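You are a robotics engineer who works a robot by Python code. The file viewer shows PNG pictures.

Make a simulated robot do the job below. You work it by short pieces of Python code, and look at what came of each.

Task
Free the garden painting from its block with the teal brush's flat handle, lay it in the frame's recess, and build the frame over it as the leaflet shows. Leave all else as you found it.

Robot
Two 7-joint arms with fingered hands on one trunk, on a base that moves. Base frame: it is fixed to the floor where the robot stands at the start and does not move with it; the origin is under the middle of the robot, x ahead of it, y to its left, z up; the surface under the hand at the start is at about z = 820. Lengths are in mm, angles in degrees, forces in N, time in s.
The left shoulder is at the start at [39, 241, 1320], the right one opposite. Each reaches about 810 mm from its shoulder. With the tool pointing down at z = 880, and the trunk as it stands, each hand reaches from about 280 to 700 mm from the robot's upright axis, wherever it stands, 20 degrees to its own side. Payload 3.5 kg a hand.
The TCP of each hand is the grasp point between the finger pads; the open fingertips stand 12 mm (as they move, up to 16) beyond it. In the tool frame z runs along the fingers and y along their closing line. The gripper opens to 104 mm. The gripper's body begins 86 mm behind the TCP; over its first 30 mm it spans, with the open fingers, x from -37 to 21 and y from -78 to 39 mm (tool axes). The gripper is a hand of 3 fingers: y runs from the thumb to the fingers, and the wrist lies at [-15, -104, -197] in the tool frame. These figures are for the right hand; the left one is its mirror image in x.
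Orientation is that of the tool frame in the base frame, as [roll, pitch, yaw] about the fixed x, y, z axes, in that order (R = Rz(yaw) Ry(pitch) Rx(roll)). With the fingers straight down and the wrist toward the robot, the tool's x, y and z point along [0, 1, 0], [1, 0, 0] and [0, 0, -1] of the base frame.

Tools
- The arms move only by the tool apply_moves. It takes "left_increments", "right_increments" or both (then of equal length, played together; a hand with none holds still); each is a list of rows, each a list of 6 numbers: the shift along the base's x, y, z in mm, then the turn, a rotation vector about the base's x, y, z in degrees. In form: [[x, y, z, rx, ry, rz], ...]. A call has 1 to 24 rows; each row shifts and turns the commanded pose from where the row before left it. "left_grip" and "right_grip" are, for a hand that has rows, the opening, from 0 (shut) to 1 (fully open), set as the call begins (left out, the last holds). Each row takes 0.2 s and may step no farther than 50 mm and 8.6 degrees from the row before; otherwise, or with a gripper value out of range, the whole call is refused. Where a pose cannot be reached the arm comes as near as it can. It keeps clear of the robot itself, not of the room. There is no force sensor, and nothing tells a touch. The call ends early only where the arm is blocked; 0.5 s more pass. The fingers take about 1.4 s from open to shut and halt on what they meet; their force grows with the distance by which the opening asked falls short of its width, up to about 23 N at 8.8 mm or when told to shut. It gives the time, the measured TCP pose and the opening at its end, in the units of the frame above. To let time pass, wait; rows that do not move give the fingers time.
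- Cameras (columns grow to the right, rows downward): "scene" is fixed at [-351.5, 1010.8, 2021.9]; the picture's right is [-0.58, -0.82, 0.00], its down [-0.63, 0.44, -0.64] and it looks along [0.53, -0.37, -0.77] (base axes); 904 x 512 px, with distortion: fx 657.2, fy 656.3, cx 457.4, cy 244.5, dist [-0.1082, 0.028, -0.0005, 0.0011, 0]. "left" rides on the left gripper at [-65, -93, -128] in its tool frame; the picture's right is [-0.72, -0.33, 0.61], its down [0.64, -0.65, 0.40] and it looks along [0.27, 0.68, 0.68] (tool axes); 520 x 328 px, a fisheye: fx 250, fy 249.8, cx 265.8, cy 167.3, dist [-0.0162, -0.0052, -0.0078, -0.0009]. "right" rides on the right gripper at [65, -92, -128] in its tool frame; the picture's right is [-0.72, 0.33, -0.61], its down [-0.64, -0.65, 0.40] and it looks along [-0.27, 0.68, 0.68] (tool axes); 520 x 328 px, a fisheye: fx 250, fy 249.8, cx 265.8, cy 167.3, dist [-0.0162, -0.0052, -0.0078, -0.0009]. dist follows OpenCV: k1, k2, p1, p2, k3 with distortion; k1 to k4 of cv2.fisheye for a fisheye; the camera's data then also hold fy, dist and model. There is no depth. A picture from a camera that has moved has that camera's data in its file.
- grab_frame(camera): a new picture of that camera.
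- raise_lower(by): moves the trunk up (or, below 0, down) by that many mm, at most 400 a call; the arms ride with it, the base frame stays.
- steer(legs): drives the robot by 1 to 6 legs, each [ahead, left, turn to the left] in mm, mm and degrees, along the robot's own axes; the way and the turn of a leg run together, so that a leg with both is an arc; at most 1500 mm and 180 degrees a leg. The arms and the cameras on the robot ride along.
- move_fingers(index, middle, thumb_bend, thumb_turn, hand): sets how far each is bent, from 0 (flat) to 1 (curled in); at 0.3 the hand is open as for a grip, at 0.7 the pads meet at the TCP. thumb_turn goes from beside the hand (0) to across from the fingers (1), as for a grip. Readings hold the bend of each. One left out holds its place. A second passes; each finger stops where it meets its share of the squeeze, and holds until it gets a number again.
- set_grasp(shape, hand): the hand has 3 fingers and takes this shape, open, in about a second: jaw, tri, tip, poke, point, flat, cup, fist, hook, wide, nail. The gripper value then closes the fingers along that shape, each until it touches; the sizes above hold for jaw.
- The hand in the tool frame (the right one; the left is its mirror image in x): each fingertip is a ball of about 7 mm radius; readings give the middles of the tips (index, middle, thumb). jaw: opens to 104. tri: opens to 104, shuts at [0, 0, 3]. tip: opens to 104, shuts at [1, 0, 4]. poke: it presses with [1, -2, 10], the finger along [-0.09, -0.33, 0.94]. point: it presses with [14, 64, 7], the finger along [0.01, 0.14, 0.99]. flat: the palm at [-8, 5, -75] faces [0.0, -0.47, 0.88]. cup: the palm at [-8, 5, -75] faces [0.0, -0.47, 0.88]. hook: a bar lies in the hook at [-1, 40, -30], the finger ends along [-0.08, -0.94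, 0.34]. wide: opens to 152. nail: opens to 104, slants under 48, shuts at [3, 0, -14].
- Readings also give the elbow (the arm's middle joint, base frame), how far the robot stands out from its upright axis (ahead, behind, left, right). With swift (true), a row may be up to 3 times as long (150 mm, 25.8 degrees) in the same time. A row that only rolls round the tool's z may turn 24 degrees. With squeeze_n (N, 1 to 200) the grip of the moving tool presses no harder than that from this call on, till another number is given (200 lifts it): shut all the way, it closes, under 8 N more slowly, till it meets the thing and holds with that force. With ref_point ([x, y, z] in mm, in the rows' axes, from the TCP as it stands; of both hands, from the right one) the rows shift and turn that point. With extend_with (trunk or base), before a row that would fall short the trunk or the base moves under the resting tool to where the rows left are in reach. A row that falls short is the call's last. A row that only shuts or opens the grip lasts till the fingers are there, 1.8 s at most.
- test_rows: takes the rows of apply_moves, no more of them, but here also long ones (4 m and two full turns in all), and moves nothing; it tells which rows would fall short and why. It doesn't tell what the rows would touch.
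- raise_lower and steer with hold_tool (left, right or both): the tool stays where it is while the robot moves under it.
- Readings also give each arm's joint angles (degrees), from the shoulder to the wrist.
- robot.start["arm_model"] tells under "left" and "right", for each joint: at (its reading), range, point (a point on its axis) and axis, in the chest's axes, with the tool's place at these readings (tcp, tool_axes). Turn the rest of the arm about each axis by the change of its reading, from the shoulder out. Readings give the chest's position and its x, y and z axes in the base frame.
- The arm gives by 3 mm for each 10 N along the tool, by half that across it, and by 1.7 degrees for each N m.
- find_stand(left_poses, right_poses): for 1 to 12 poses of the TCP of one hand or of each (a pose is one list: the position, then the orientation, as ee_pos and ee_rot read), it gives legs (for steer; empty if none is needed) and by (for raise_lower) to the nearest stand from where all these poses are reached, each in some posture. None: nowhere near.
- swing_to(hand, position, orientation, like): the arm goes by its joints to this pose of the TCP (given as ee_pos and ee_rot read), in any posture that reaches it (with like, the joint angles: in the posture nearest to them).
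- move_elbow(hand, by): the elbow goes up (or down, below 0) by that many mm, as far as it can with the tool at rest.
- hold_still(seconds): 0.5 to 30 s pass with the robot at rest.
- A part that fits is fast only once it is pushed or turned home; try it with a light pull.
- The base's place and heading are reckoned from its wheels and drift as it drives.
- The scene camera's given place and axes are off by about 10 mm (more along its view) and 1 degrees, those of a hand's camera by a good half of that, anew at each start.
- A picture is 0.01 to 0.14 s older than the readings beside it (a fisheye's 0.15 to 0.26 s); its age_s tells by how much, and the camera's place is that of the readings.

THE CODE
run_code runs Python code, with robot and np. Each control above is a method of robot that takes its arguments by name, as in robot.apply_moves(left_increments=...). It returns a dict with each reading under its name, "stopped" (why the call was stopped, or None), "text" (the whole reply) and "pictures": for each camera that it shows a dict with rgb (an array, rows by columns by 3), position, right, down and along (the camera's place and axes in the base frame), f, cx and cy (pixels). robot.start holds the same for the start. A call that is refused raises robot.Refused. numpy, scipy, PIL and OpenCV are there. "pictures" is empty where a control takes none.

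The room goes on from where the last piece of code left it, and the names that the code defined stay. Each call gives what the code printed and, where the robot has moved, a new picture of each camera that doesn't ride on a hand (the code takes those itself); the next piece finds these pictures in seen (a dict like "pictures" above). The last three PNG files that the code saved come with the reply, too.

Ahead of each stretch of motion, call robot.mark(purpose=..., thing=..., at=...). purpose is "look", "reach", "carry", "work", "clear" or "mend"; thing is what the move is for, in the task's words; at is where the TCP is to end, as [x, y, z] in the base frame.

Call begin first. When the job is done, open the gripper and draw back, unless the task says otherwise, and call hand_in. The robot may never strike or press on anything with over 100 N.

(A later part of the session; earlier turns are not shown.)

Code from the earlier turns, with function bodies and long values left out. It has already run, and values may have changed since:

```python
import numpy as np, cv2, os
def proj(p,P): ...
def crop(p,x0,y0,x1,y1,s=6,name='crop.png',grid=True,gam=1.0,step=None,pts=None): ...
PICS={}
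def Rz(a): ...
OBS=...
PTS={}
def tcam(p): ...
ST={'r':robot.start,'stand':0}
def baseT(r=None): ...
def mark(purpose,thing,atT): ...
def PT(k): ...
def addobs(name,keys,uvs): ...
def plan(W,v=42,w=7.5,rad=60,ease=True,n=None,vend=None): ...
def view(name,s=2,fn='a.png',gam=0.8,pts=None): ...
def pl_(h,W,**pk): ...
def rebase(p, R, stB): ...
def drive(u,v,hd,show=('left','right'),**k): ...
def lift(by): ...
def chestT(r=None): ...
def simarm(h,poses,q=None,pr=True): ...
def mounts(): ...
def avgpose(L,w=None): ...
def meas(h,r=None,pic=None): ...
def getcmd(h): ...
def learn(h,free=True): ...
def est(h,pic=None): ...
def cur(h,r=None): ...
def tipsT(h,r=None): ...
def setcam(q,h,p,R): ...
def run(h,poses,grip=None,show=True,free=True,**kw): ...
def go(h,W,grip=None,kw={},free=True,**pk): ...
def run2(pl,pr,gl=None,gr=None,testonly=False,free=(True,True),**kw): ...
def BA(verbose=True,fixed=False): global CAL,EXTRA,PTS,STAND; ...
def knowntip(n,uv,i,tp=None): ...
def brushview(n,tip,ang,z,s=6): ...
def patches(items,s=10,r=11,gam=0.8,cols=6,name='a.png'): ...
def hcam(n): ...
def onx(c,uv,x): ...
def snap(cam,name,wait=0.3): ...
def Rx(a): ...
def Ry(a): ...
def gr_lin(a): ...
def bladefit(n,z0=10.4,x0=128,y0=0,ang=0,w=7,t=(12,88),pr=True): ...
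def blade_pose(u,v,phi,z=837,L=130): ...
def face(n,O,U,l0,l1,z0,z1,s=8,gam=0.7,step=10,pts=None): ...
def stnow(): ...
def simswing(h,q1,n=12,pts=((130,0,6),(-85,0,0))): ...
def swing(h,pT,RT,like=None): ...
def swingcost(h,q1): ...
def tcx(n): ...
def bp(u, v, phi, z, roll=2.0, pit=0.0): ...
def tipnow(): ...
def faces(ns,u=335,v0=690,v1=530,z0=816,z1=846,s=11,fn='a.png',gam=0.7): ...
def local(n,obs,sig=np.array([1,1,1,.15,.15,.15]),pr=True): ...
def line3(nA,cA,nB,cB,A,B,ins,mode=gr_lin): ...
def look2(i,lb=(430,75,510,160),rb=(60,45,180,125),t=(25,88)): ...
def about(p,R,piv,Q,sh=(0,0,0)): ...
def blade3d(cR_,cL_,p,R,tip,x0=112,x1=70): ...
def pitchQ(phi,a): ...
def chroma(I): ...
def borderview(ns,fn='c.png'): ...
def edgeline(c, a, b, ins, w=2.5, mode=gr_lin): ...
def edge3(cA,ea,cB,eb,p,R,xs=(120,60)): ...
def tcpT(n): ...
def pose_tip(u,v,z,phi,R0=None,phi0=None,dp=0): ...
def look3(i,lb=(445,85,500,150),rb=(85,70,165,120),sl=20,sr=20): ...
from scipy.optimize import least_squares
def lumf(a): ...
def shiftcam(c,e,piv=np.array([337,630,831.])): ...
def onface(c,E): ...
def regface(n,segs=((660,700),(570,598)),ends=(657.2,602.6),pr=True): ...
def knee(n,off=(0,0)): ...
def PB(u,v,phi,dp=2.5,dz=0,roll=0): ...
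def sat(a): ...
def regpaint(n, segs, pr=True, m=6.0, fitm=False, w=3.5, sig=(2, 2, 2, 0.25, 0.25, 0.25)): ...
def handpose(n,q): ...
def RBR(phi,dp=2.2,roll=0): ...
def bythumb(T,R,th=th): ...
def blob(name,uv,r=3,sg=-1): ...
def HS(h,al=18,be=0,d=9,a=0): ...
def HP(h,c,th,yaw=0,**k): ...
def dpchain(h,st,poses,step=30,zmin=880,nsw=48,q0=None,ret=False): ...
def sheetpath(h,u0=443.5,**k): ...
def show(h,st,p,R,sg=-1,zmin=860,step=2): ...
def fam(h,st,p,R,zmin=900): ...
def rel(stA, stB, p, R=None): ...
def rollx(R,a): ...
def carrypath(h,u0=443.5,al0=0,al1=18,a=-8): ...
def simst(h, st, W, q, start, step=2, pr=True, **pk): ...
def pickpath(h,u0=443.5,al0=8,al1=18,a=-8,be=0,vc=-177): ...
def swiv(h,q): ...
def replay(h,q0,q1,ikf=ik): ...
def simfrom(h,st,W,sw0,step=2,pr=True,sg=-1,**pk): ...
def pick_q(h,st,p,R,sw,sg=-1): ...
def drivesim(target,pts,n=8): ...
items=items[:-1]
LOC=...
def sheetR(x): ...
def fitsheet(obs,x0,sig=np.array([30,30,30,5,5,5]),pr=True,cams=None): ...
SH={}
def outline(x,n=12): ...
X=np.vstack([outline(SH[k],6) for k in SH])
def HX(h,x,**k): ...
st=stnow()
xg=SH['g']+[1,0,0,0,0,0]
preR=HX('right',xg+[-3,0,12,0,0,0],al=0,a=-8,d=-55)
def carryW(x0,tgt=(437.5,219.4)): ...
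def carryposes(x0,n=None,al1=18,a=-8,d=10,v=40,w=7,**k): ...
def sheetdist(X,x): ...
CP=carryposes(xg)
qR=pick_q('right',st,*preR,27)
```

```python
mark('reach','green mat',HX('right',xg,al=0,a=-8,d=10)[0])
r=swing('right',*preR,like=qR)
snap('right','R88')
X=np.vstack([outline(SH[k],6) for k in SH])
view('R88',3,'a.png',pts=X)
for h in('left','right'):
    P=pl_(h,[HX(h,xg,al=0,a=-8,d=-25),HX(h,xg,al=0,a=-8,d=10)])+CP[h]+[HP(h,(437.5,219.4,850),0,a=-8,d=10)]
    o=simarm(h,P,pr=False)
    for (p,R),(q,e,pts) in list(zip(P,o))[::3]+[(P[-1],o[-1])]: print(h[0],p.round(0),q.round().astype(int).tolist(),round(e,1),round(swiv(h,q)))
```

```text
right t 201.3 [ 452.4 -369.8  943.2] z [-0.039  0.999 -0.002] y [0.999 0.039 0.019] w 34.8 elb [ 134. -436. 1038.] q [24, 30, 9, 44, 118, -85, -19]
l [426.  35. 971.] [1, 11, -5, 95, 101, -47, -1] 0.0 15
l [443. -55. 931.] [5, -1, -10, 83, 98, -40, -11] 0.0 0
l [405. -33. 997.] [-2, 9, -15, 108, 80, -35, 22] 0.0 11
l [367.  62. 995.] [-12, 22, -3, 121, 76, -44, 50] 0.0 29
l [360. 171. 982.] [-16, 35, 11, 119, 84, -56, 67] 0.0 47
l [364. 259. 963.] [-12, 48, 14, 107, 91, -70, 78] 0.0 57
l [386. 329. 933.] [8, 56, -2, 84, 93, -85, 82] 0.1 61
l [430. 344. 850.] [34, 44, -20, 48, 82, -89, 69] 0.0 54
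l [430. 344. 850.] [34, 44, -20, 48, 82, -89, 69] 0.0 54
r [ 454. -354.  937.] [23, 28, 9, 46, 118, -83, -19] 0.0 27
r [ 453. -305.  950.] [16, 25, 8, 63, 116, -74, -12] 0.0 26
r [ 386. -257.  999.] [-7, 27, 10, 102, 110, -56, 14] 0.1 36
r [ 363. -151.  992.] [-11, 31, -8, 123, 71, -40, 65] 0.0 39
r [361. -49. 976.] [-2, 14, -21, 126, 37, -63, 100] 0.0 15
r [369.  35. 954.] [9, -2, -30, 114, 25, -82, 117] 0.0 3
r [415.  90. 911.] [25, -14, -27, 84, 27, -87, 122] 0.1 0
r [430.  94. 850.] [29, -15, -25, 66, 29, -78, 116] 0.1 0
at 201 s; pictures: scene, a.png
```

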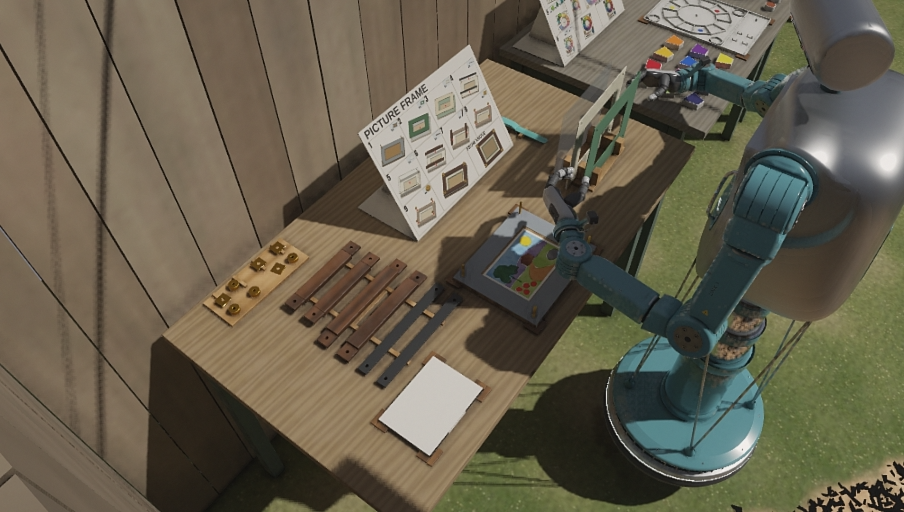

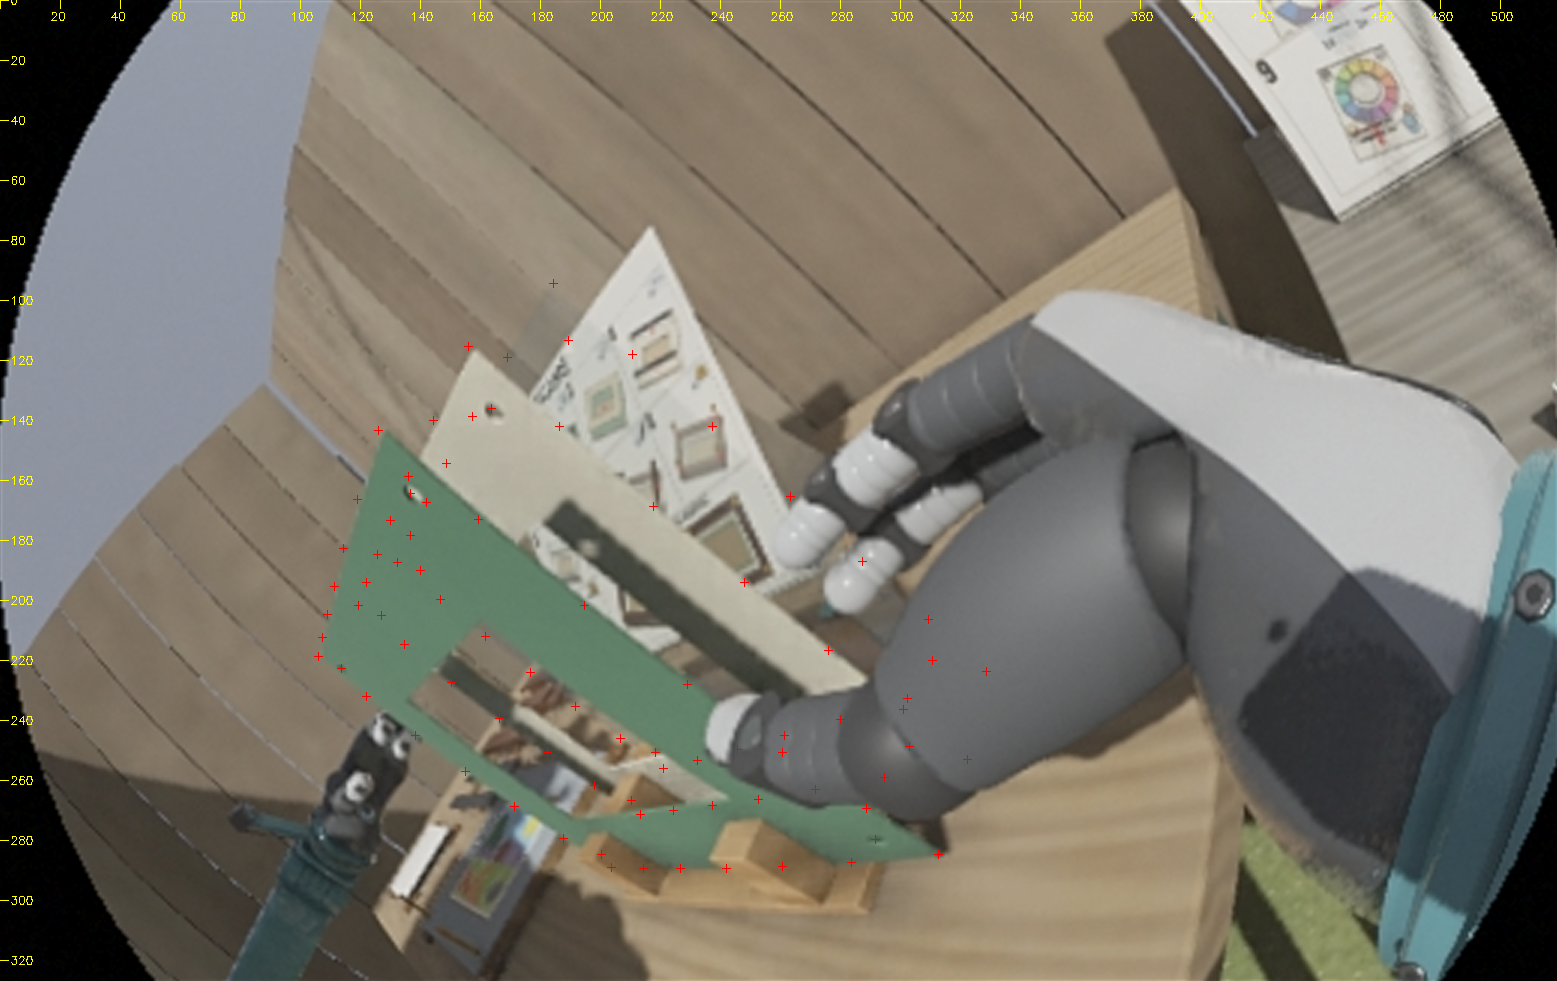

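```python
import inspect
print(LOC)
print(cur('left'),cur('right'))
```

```text
{'TL': (110, 135), 'TR': (110, -135), 'BL': (-110, 135), 'BR': (-110, -135), 'hTL': (94, 119), 'hTR': (94, -119), 'hBL': (-94, 119), 'hBR': (-94, -119)}
(array([421.87086305,  51.76680009, 982.71299793]), array([[ 0.03985551,  0.9992045 , -0.0013806 ],
       [-0.00170304, -0.00131377, -0.99999769],
       [-0.999204  ,  0.03985777,  0.00164932]])) (array([ 452.44778393, -369.83712011,  943.20907019]), array([[-0.01905193,  0.99904753, -0.03925631],
       [ 0.00078523,  0.03927838,  0.999228  ],
       [ 0.99981819,  0.01900639, -0.00153281]]))
at 201 s; pictures: none, as the robot has not moved
```

```python
snap('scene','S89'); snap('left','L89'); snap('right','R89')
view('S89',2,'a.png'); view('L89',3,'b.png'); view('R89',3,'c.png')
```

```text
at 201 s; pictures: a.png, b.png, c.png
```

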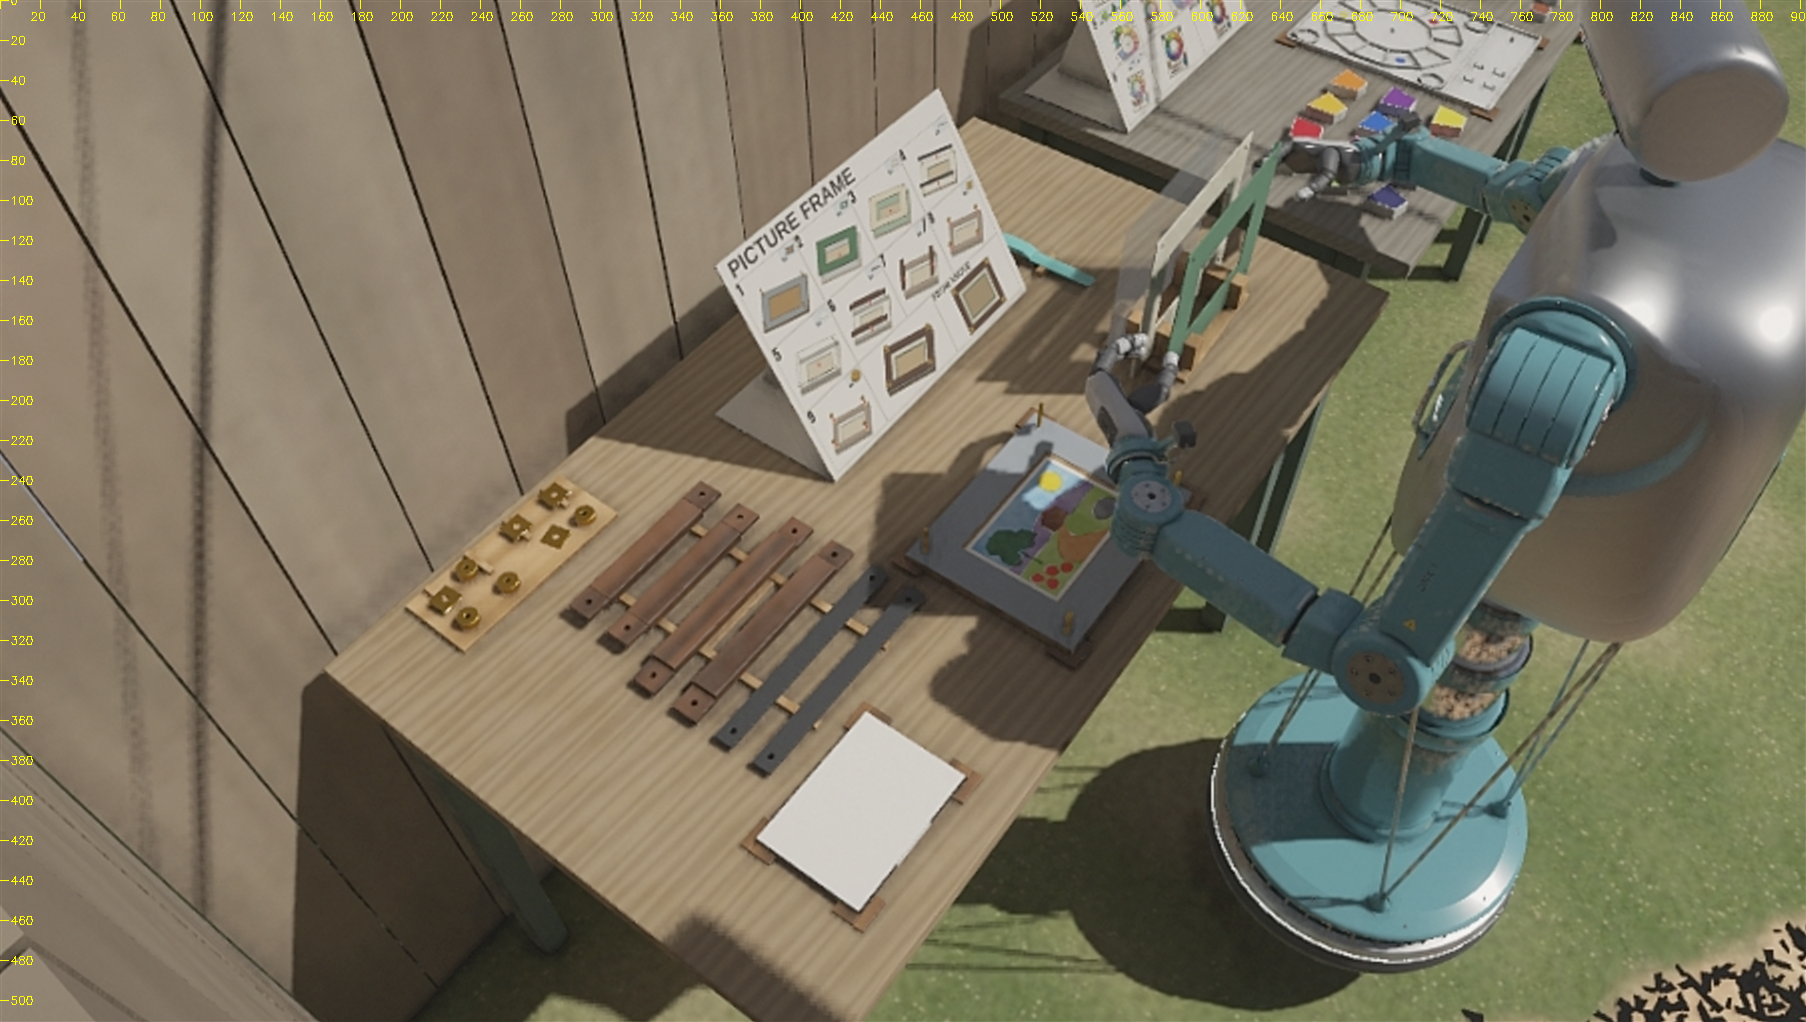

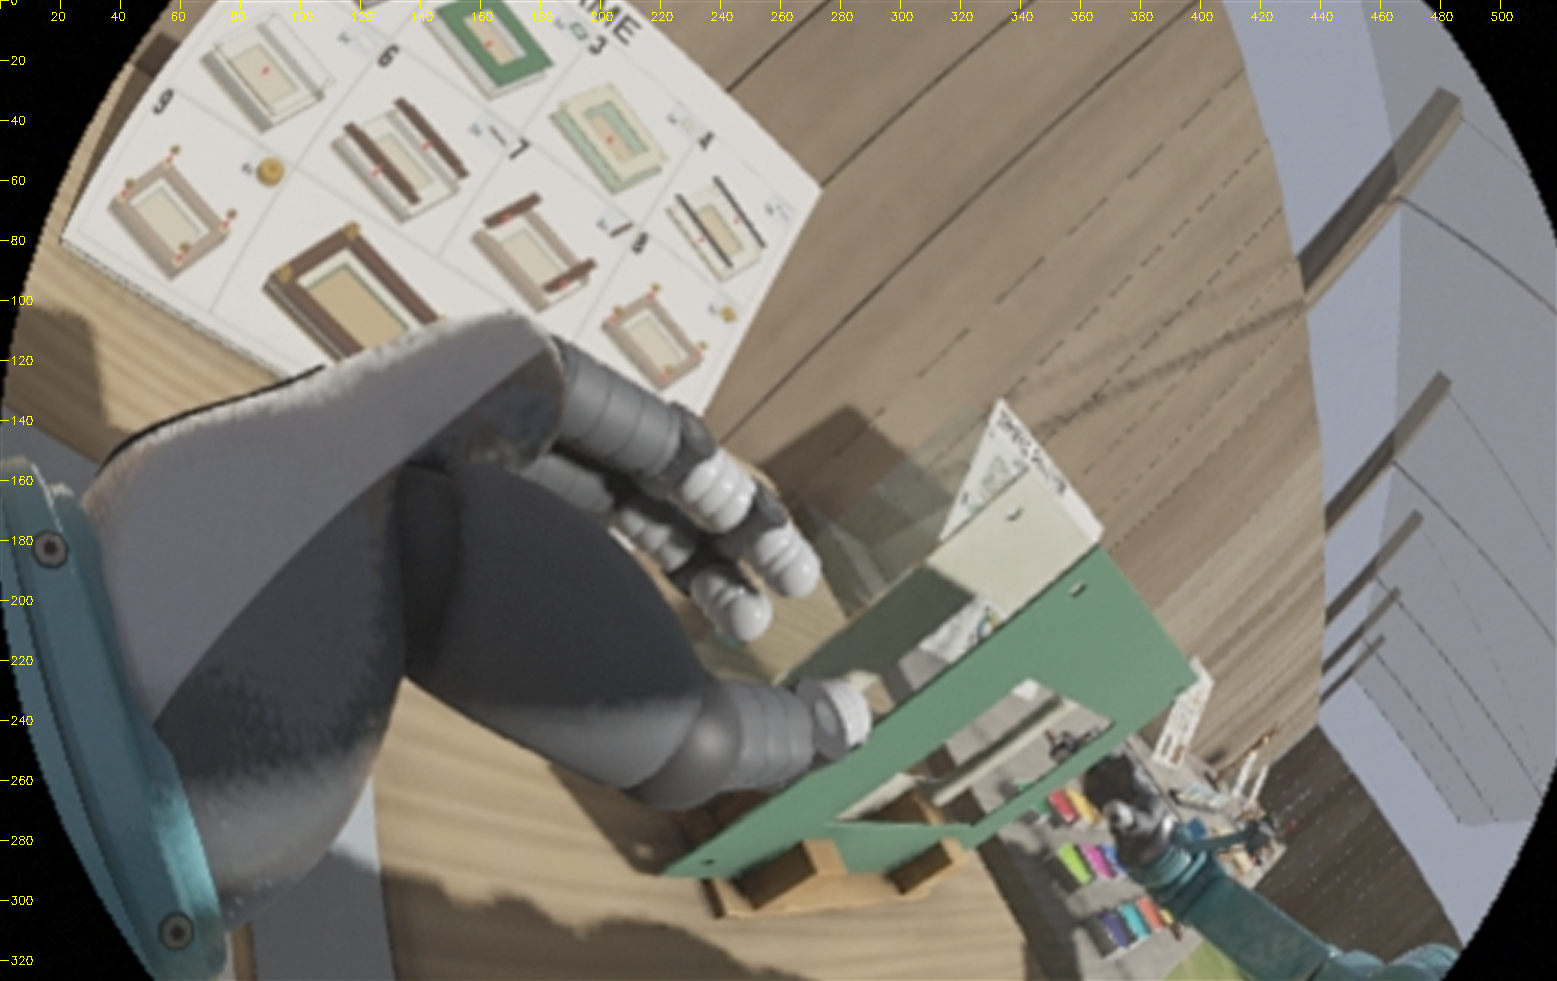

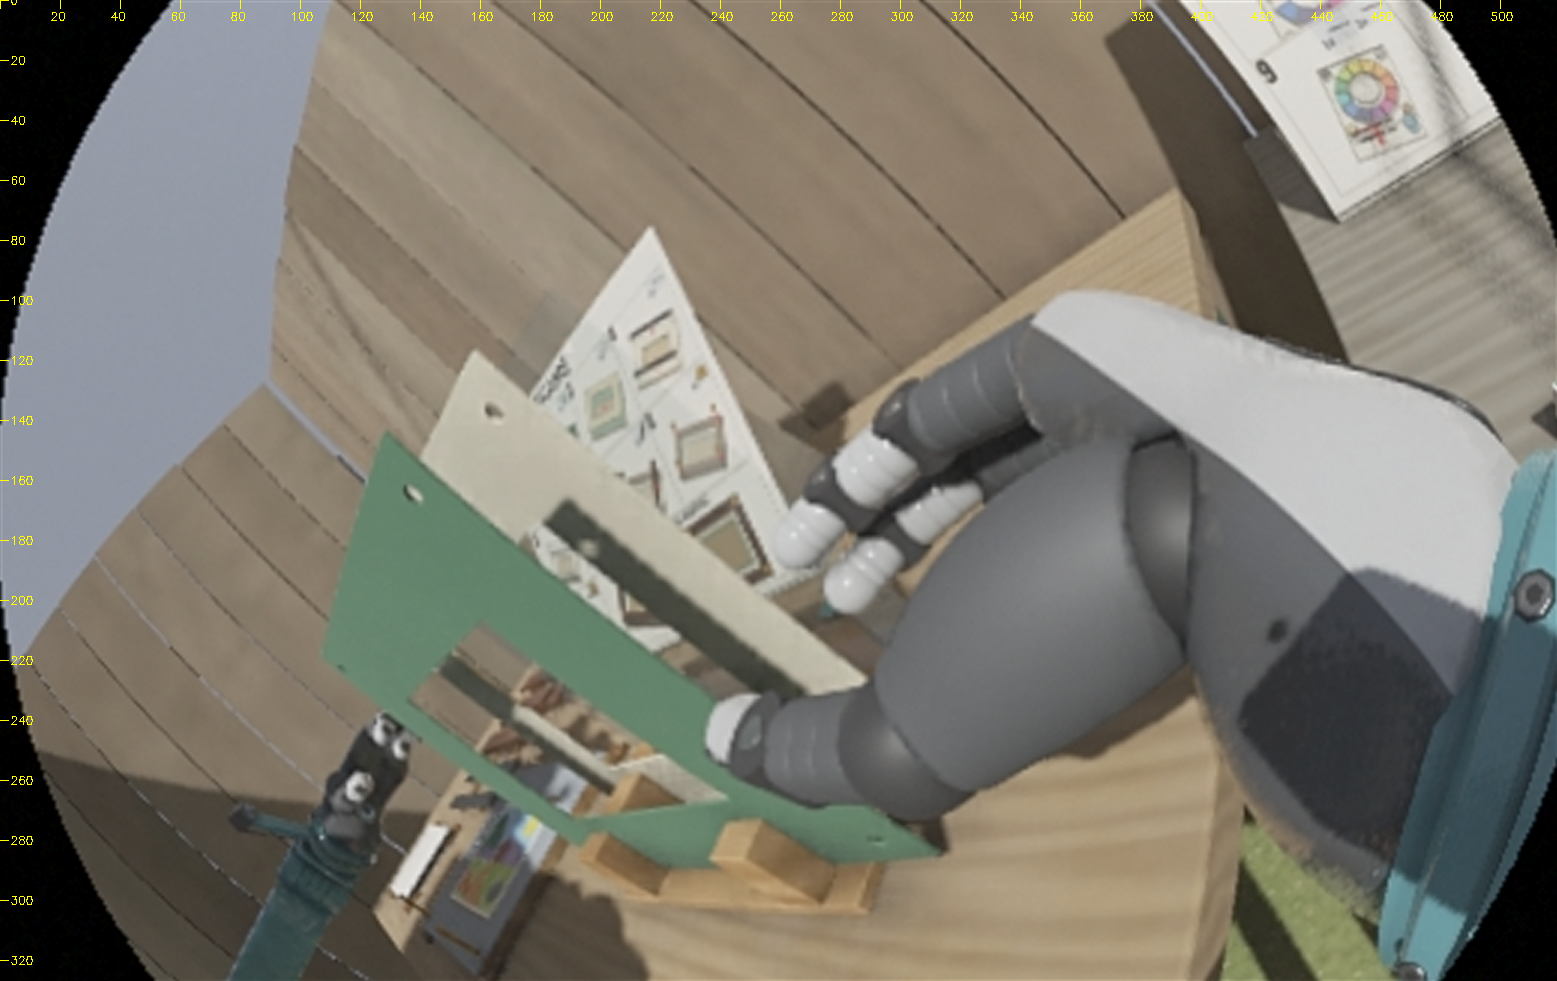

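```python
print(xg, SH['g'])
WL=[HX('left',xg,al=0,a=-8,d=-25)]; WR=[HX('right',xg,al=0,a=-8,d=-25)]
print(WL,WR)
PL=pl_('left',WL,v=30); PR=pl_('right',WR,n=len(PL))
print(len(PL))
run2(PL,PR,testonly=True)
print(ST['r']['left_fingertips'],ST['r']['right_fingertips'])
```

```text
[ 448.04776339 -179.85559834  939.30012808   91.10785645    2.33050272    0.01377732] [ 447.04776339 -179.85559834  939.30012808   91.10785645    2.33050272    0.01377732]
[(array([441.69693647, -19.98354294, 931.2631574 ]), array([[ 0.01932832,  0.99898611,  0.04065908],
       [ 0.00054595,  0.04065613, -0.99917305],
       [-0.99981304,  0.01933454,  0.00024041]]))] [(array([ 454.70784348, -339.71891849,  931.34009009]), array([[-0.01932832,  0.99898611, -0.04065908],
       [-0.00054595,  0.04065613,  0.99917305],
       [ 0.99981304,  0.01933454, -0.00024041]]))]
5
5 every row is in reach
left fingertips at the last pose, as now bent (base frame): [[424.0, 125.0, 937.0], [425.0, 124.0, 920.0], [388.0, 110.0, 930.0]]
right fingertips at the last pose, as now bent (base frame): [[549.0, -162.0, 939.0], [549.0, -162.0, 921.0], [502.0, -183.0, 931.0]]
[[-6.2, 18.8, 3.3], [10.9, 19.0, 3.3], [0.5, -20.1, 2.5]] [[7.6, 23.8, 3.9], [-10.5, 24.5, 3.0], [0.0, -25.8, 3.0]]
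at 201 s; pictures: scene
```

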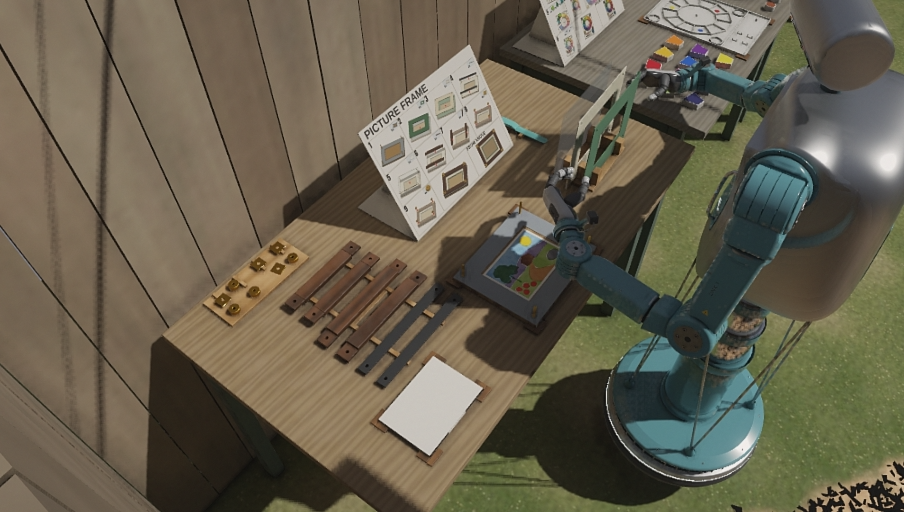

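```python
mark('reach','green mat',HX('left',xg,al=0,a=-8,d=10)[0])
r=run2(PL,PR,gl=0.24,gr=0.24)
snap('scene','S90'); snap('left','L90'); snap('right','R90')
view('L90',3,'b.png',pts=outline(SH['g'])); view('R90',3,'c.png',pts=outline(SH['g']))
crop(PICS['S90'],480,40,720,330,s=5,name='a.png');
```

```text
left t 203.3 [442.5 -19.8 930.3] z [ 0.041 -0.999  0.002] y [0.999 0.041 0.016] w 24.7 elb [ 65. 242. 978.] q [6, 10, -17, 84, 111, -35, -14]
right t 203.3 [ 454.8 -339.2  931.2] z [-0.04   0.999 -0.002] y [0.999 0.04  0.019] w 25.0 elb [ 130. -421. 1028.] q [22, 27, 8, 48, 117, -81, -19]
   err [array([ 0.6, -0.4, -1.2]), array([-0.2,  0.8, -0.5])]
at 203 s; pictures: scene, b.png, c.png, a.png
```

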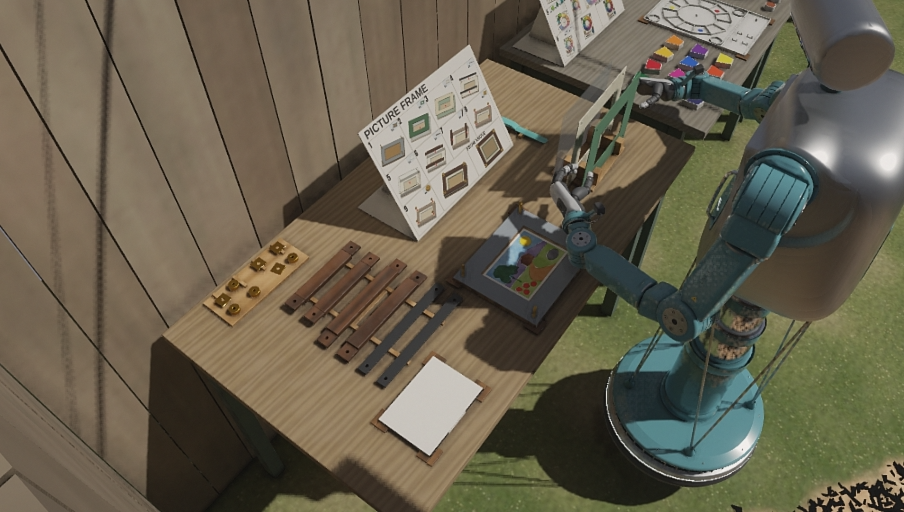

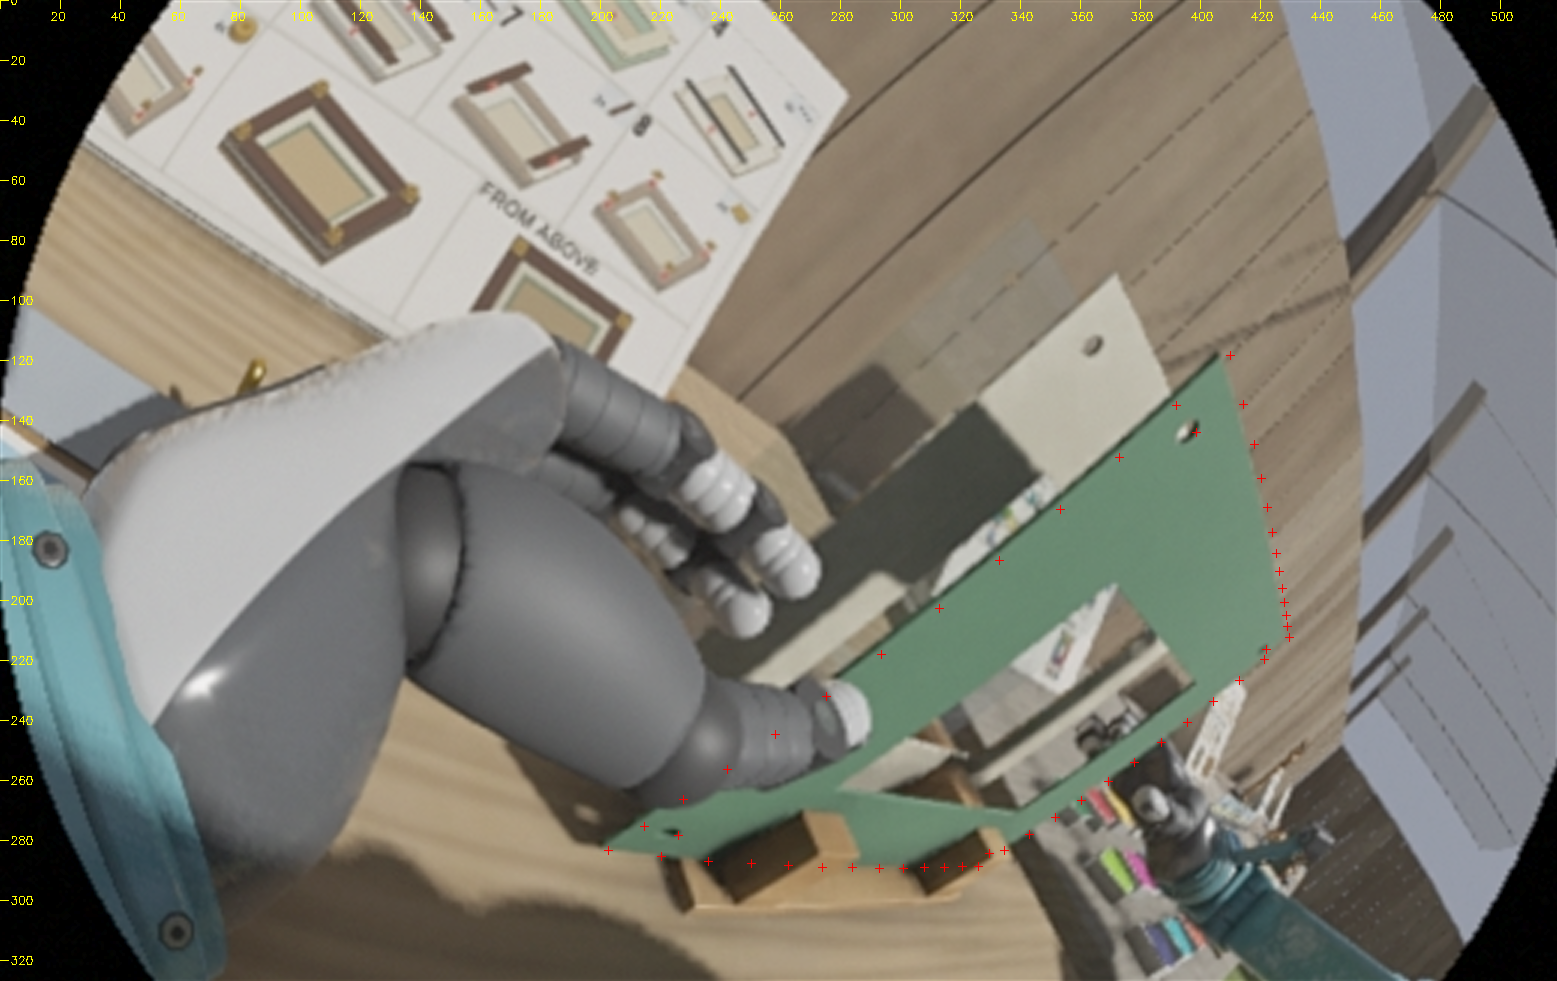

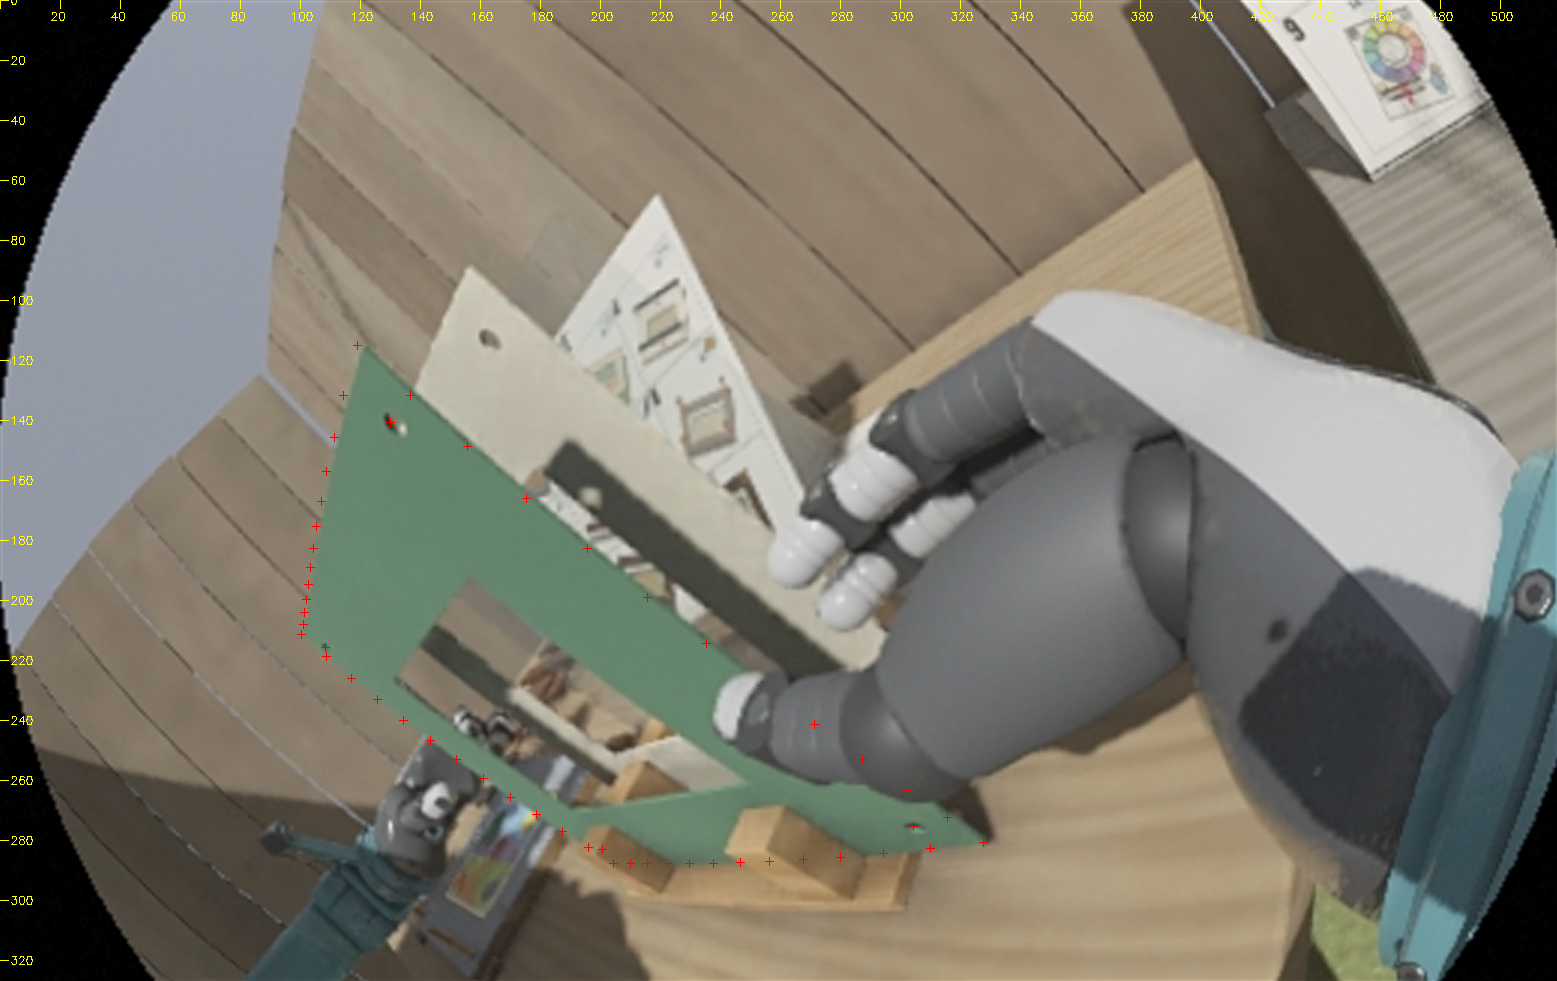

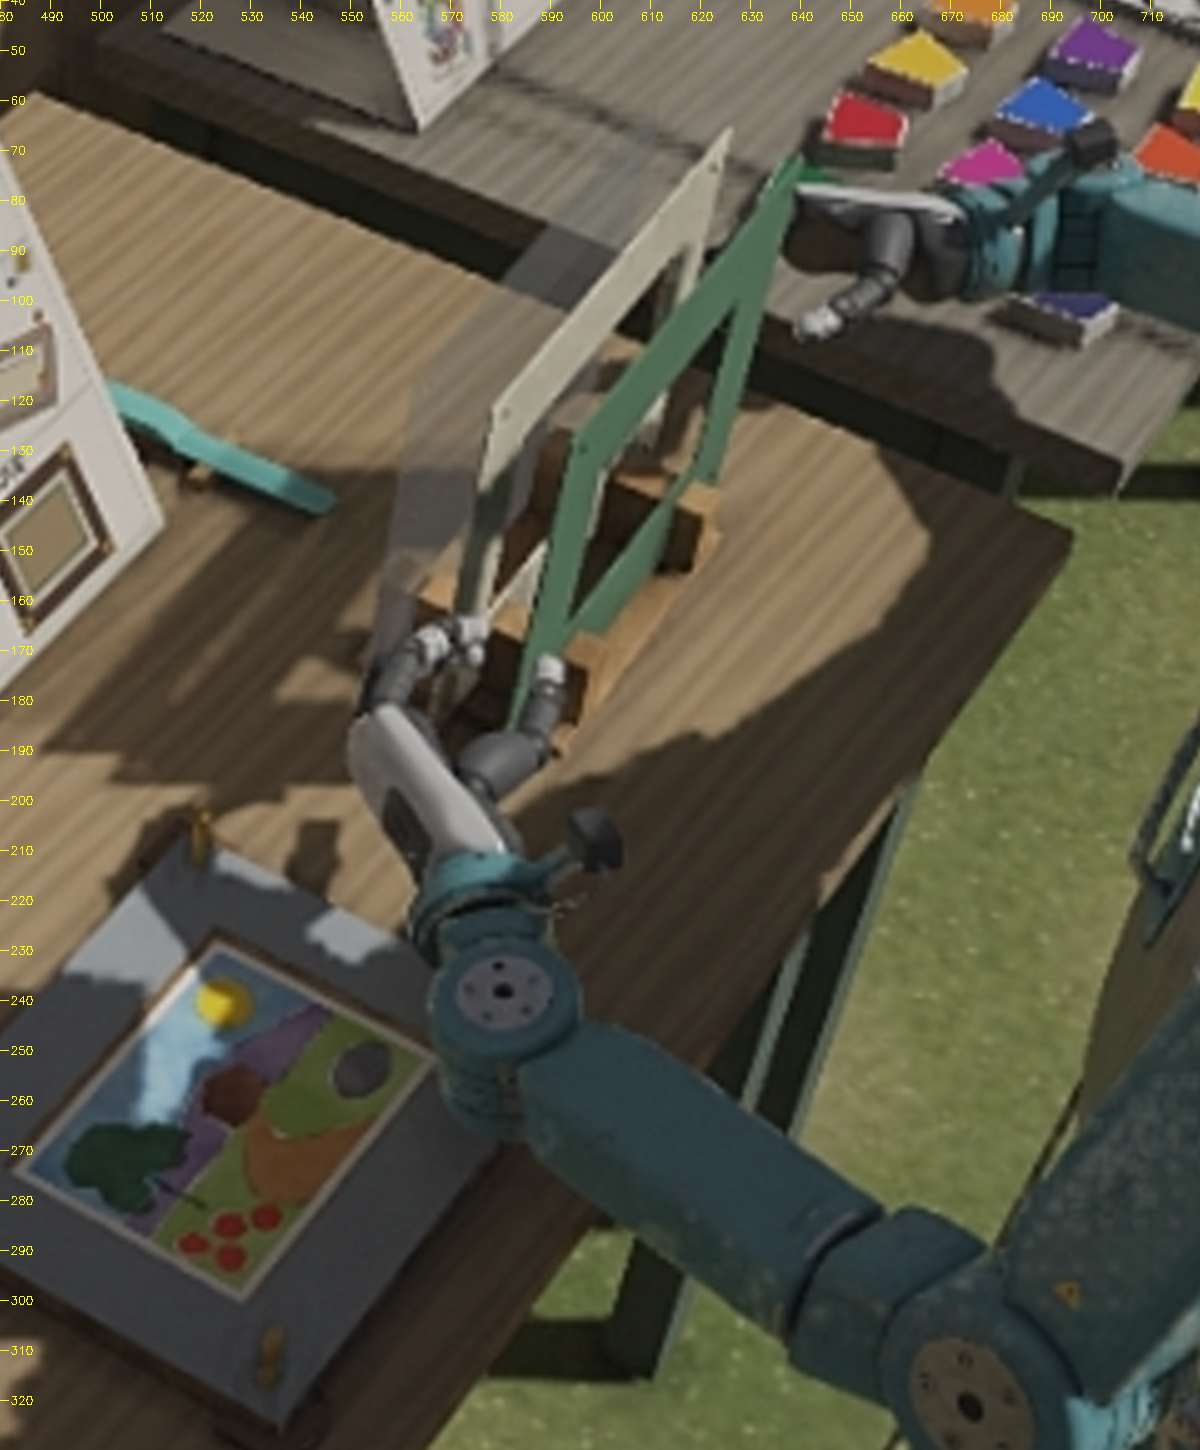

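```python
crop(PICS['R90'],80,220,220,327,s=10,name='a.png',gam=0.7,pts=proj(tcam('R90'),np.array([[343,100.4,873],[343,100.4,833],[344,339,873]])))
it=[('L90','hTL',(395.6,143.5)),('L90','TL',(407,117)),('L90','hBL',(223.3,277.3)),('L90','BL',(200.5,283)),('L90','TR',(429,212)),('L90','hTR',(421.5,216)),('R90','hTR',(131.7,141.6)),('R90','TR',(121.3,115)),('R90','hBR',(304.7,275.7)),('R90','BR',(330,281)),('R90','TL',(101,211)),('R90','hTL',(108.5,215.5))]
patches(it,s=14,r=10,name='b.png')
```

```text
at 203 s; pictures: a.png, b.png
```

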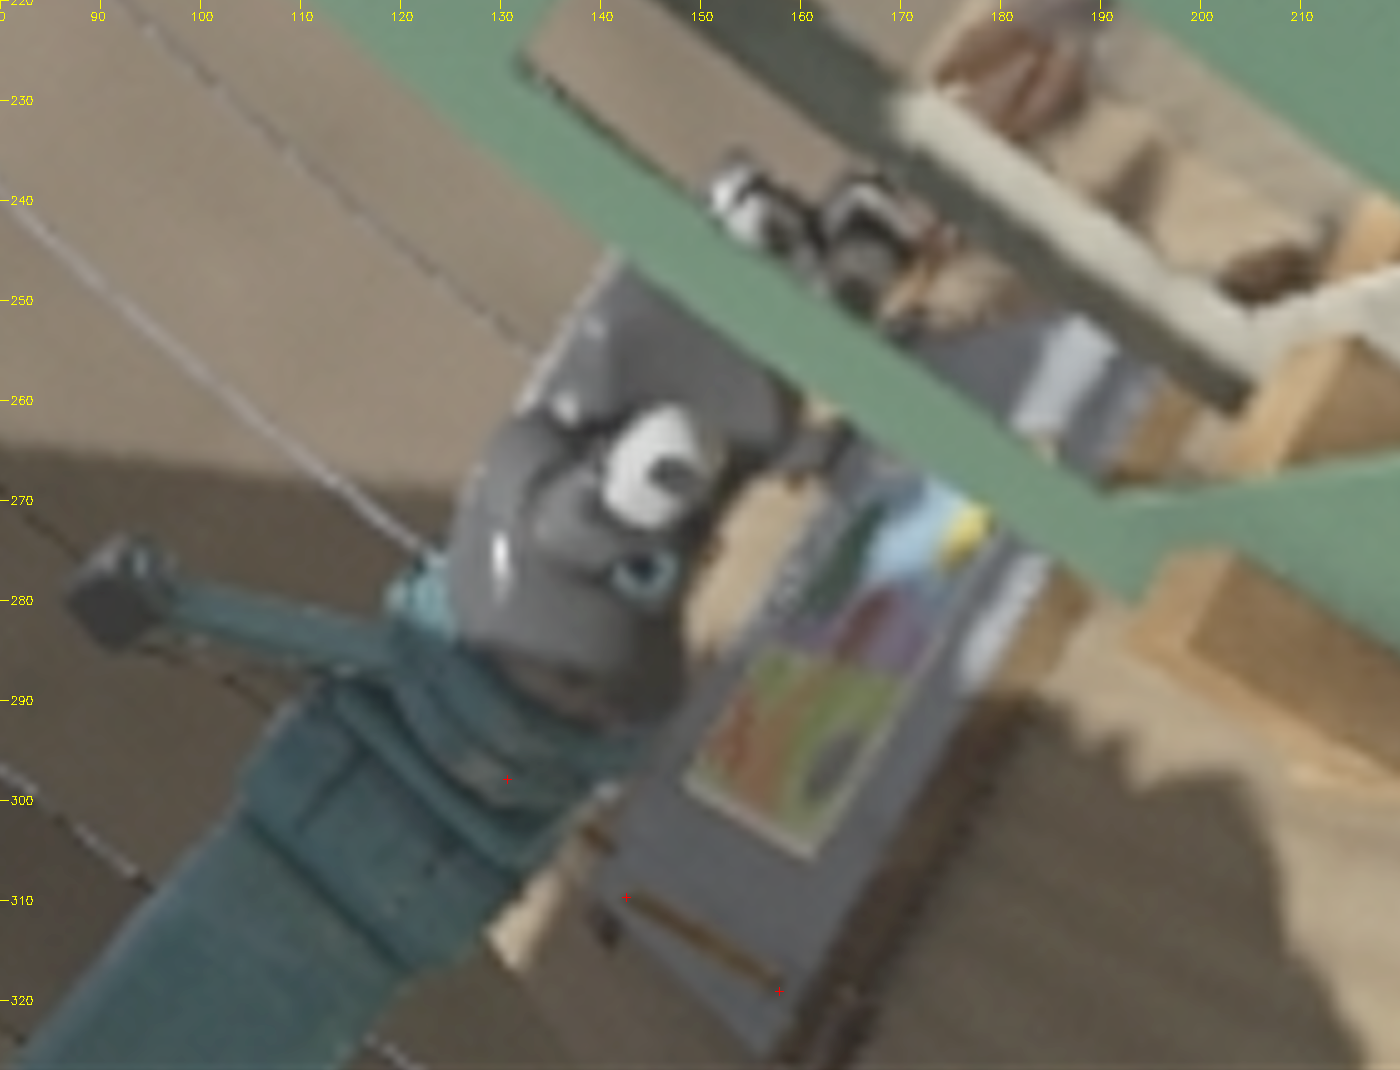

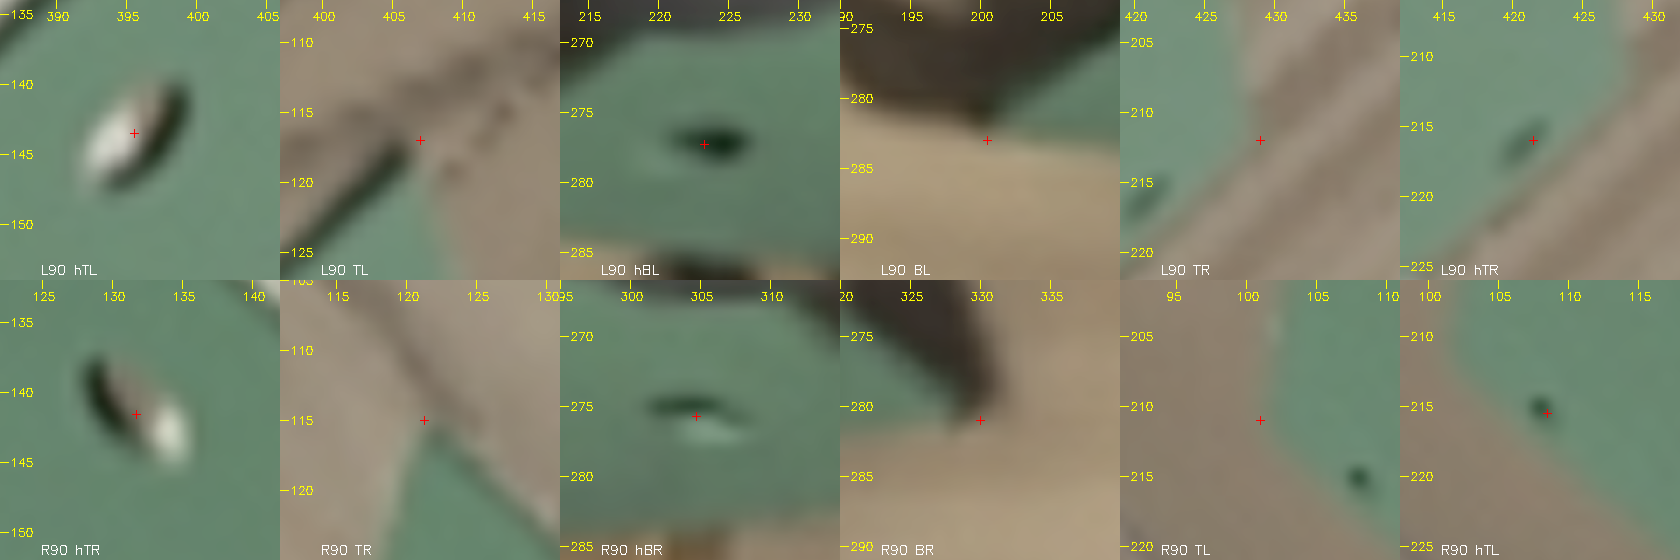

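```python
oL=[('L90','hTL',(395.9,143.9)),('L90','TL',(406.8,117.6)),('L90','hBL',(223.2,277.6)),('L90','BL',(200.3,282.6)),('L90','TR',(428.3,212)),('L90','hTR',(420.7,216.3))]
oR=[('R90','hTR',(131.7,141.6)),('R90','TR',(121.4,114.8)),('R90','hBR',(304.7,275.8)),('R90','BR',(329,281.3)),('R90','TL',(101.3,211.5)),('R90','hTL',(108.2,215.3))]
xl=fitsheet(oL,SH['g']); xr=fitsheet(oR,SH['g']); xb=fitsheet(oL+oR,SH['g'])
for x in (xl,xr,xb,SH['g']): print(HX('left',x,al=0,a=-8,d=10)[0].round(1),HX('right',x,al=0,a=-8,d=10)[0].round(1))
```

```text
[ 448.39 -178.46  937.68   91.18    2.36    0.05] sd [0.31 0.36 0.22 0.14 0.13 0.13] []
[ 447.28 -180.06  938.4    90.87    2.41   -0.17] sd [0.35 0.48 0.26 0.17 0.15 0.16] []
[ 448.18 -179.01  937.86   90.94    2.21   -0.04] sd [0.15 0.3  0.16 0.09 0.08 0.07] [('L90', 'hBL', [0.8, 0.1]), ('R90', 'TR', [-0.2, 1.4]), ('R90', 'BR', [-0.8, -0.5]), ('R90', 'hTL', [1.2, 0.1])]
[443.4 -53.6 929.6] [ 453.7 -303.4  929.8]
[442.1 -55.1 930.8] [ 452.7 -304.9  930. ]
[443.5 -54.1 929.9] [ 453.1 -303.9  929.8]
[442.1 -55.  931.3] [ 452.3 -304.7  931.3]
at 203 s; pictures: none, as the robot has not moved
```

```python
xg=xb.copy(); xg[0]+=0.9
PL=pl_('left',[HX('left',xg,al=0,a=-8,d=10)],v=16); PR=pl_('right',[HX('right',xg,al=0,a=-8,d=10)],n=len(PL))
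mark('reach','green mat',PL[-1][0])
r=run2(PL,PR)
r=run2([PL[-1]],[PR[-1]],gl=0,gr=0,squeeze_n=14,free=(False,False))
print(r['text'][:1500])
snap('scene','S91'); snap('left','L91'); snap('right','R91')
view('L91',3,'b.png',pts=outline(xb)); view('R91',3,'c.png',pts=outline(xb))
print(r['left_fingertips'],r['right_fingertips'])
```

```text
left t 204.7 [444.3 -53.3 930.1] z [ 0.04  -0.999  0.   ] y [0.999 0.04  0.016] w 24.6 elb [ 73. 224. 974.] q [7, 6, -19, 83, 109, -33, -14]
right t 204.7 [ 454.1 -304.6  929.7] z [-0.039  0.999 -0.001] y [0.999 0.039 0.018] w 24.4 elb [ 118. -404. 1011.] q [18, 23, 8, 56, 116, -76, -17]
   err [array([-0.4,  1.8,  0.6]), array([ 0. , -1.9, -0.2])]
left t 205.4 [444.5 -54.  930.1] z [ 0.039 -0.999  0.   ] y [0.999 0.039 0.017] w 6.9 elb [ 72. 223. 974.] q [8, 6, -19, 82, 109, -33, -14]
right t 205.4 [ 454.5 -303.8  930.2] z [-0.039  0.999  0.004] y [0.999 0.038 0.015] w 9.8 elb [ 116. -404. 1013.] q [18, 23, 8, 56, 116, -76, -16]
   err [array([-0.5,  0.4, -0.2]), array([0.7, 0.2, 1.3])]
time: 205.4
left_ee_pos: [418.7, 89.0, 929.7]
left_ee_rot: [86.4, 89.1, 18.8]
left_grip_width: 6.9
left_shape: jaw
left_bend: [0.66, 0.67, 0.68, 1.0]
left_fingertips: [[-6.4, 12.0, 3.8], [11.1, 10.4, 4.0], [0.0, -12.6, 2.9]]
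left_joint angles: [7.6, 6.4, -19.4, 82.5, 108.8, -32.7, -14.2]
left_elbow: [-25.9, 220.8, 973.7]
right_ee_pos: [514.7, -142.1, 931.1]
right_ee_rot: [62.1, -89.1, -129.8]
right_grip_width: 9.8
right_shape: jaw
right_bend: [0.66, 0.67, 0.66, 1.0]
right_fingertips: [[6.1, 12.9, 4.2], [-10.9, 9.2, 3.9], [0.2, -13.1, 2.8]]
right_joint angles: [17.9, 23.3, 7.9, 56.1, 115.9, -76.1, -16.5]
right_elbow: [231.5, -352.6, 1013.1]
left joints allow a turn about the tool's z of: [60.0, 0.0]
right joints allow a turn about the tool's z of: [120.0, -20.0]
trunk travel left (down, up): [-369.0, 385.0]
robot x, y, heading: [-23.3, -58.8, 19.6]
stands out: [530.0, 240.0, 326.0, 516.0]
chest position: [5.2, -48.2, 1274.9]
chest axes: [[0.939, 0.3347, -0.0789], [-0.3358, 0.942, 0.0], [0.0744, 0.0265, 0.9969]]
[[-6.4, 12.0, 3.8], [11.1, 10.4, 4.0], [0.0, -12.6, 2.9]] [[6.1, 12.9, 4.2], [-10.9, 9.2, 3.9], [0.2, -13.1, 2.8]]
at 206 s; pictures: scene, b.png, c.png
```

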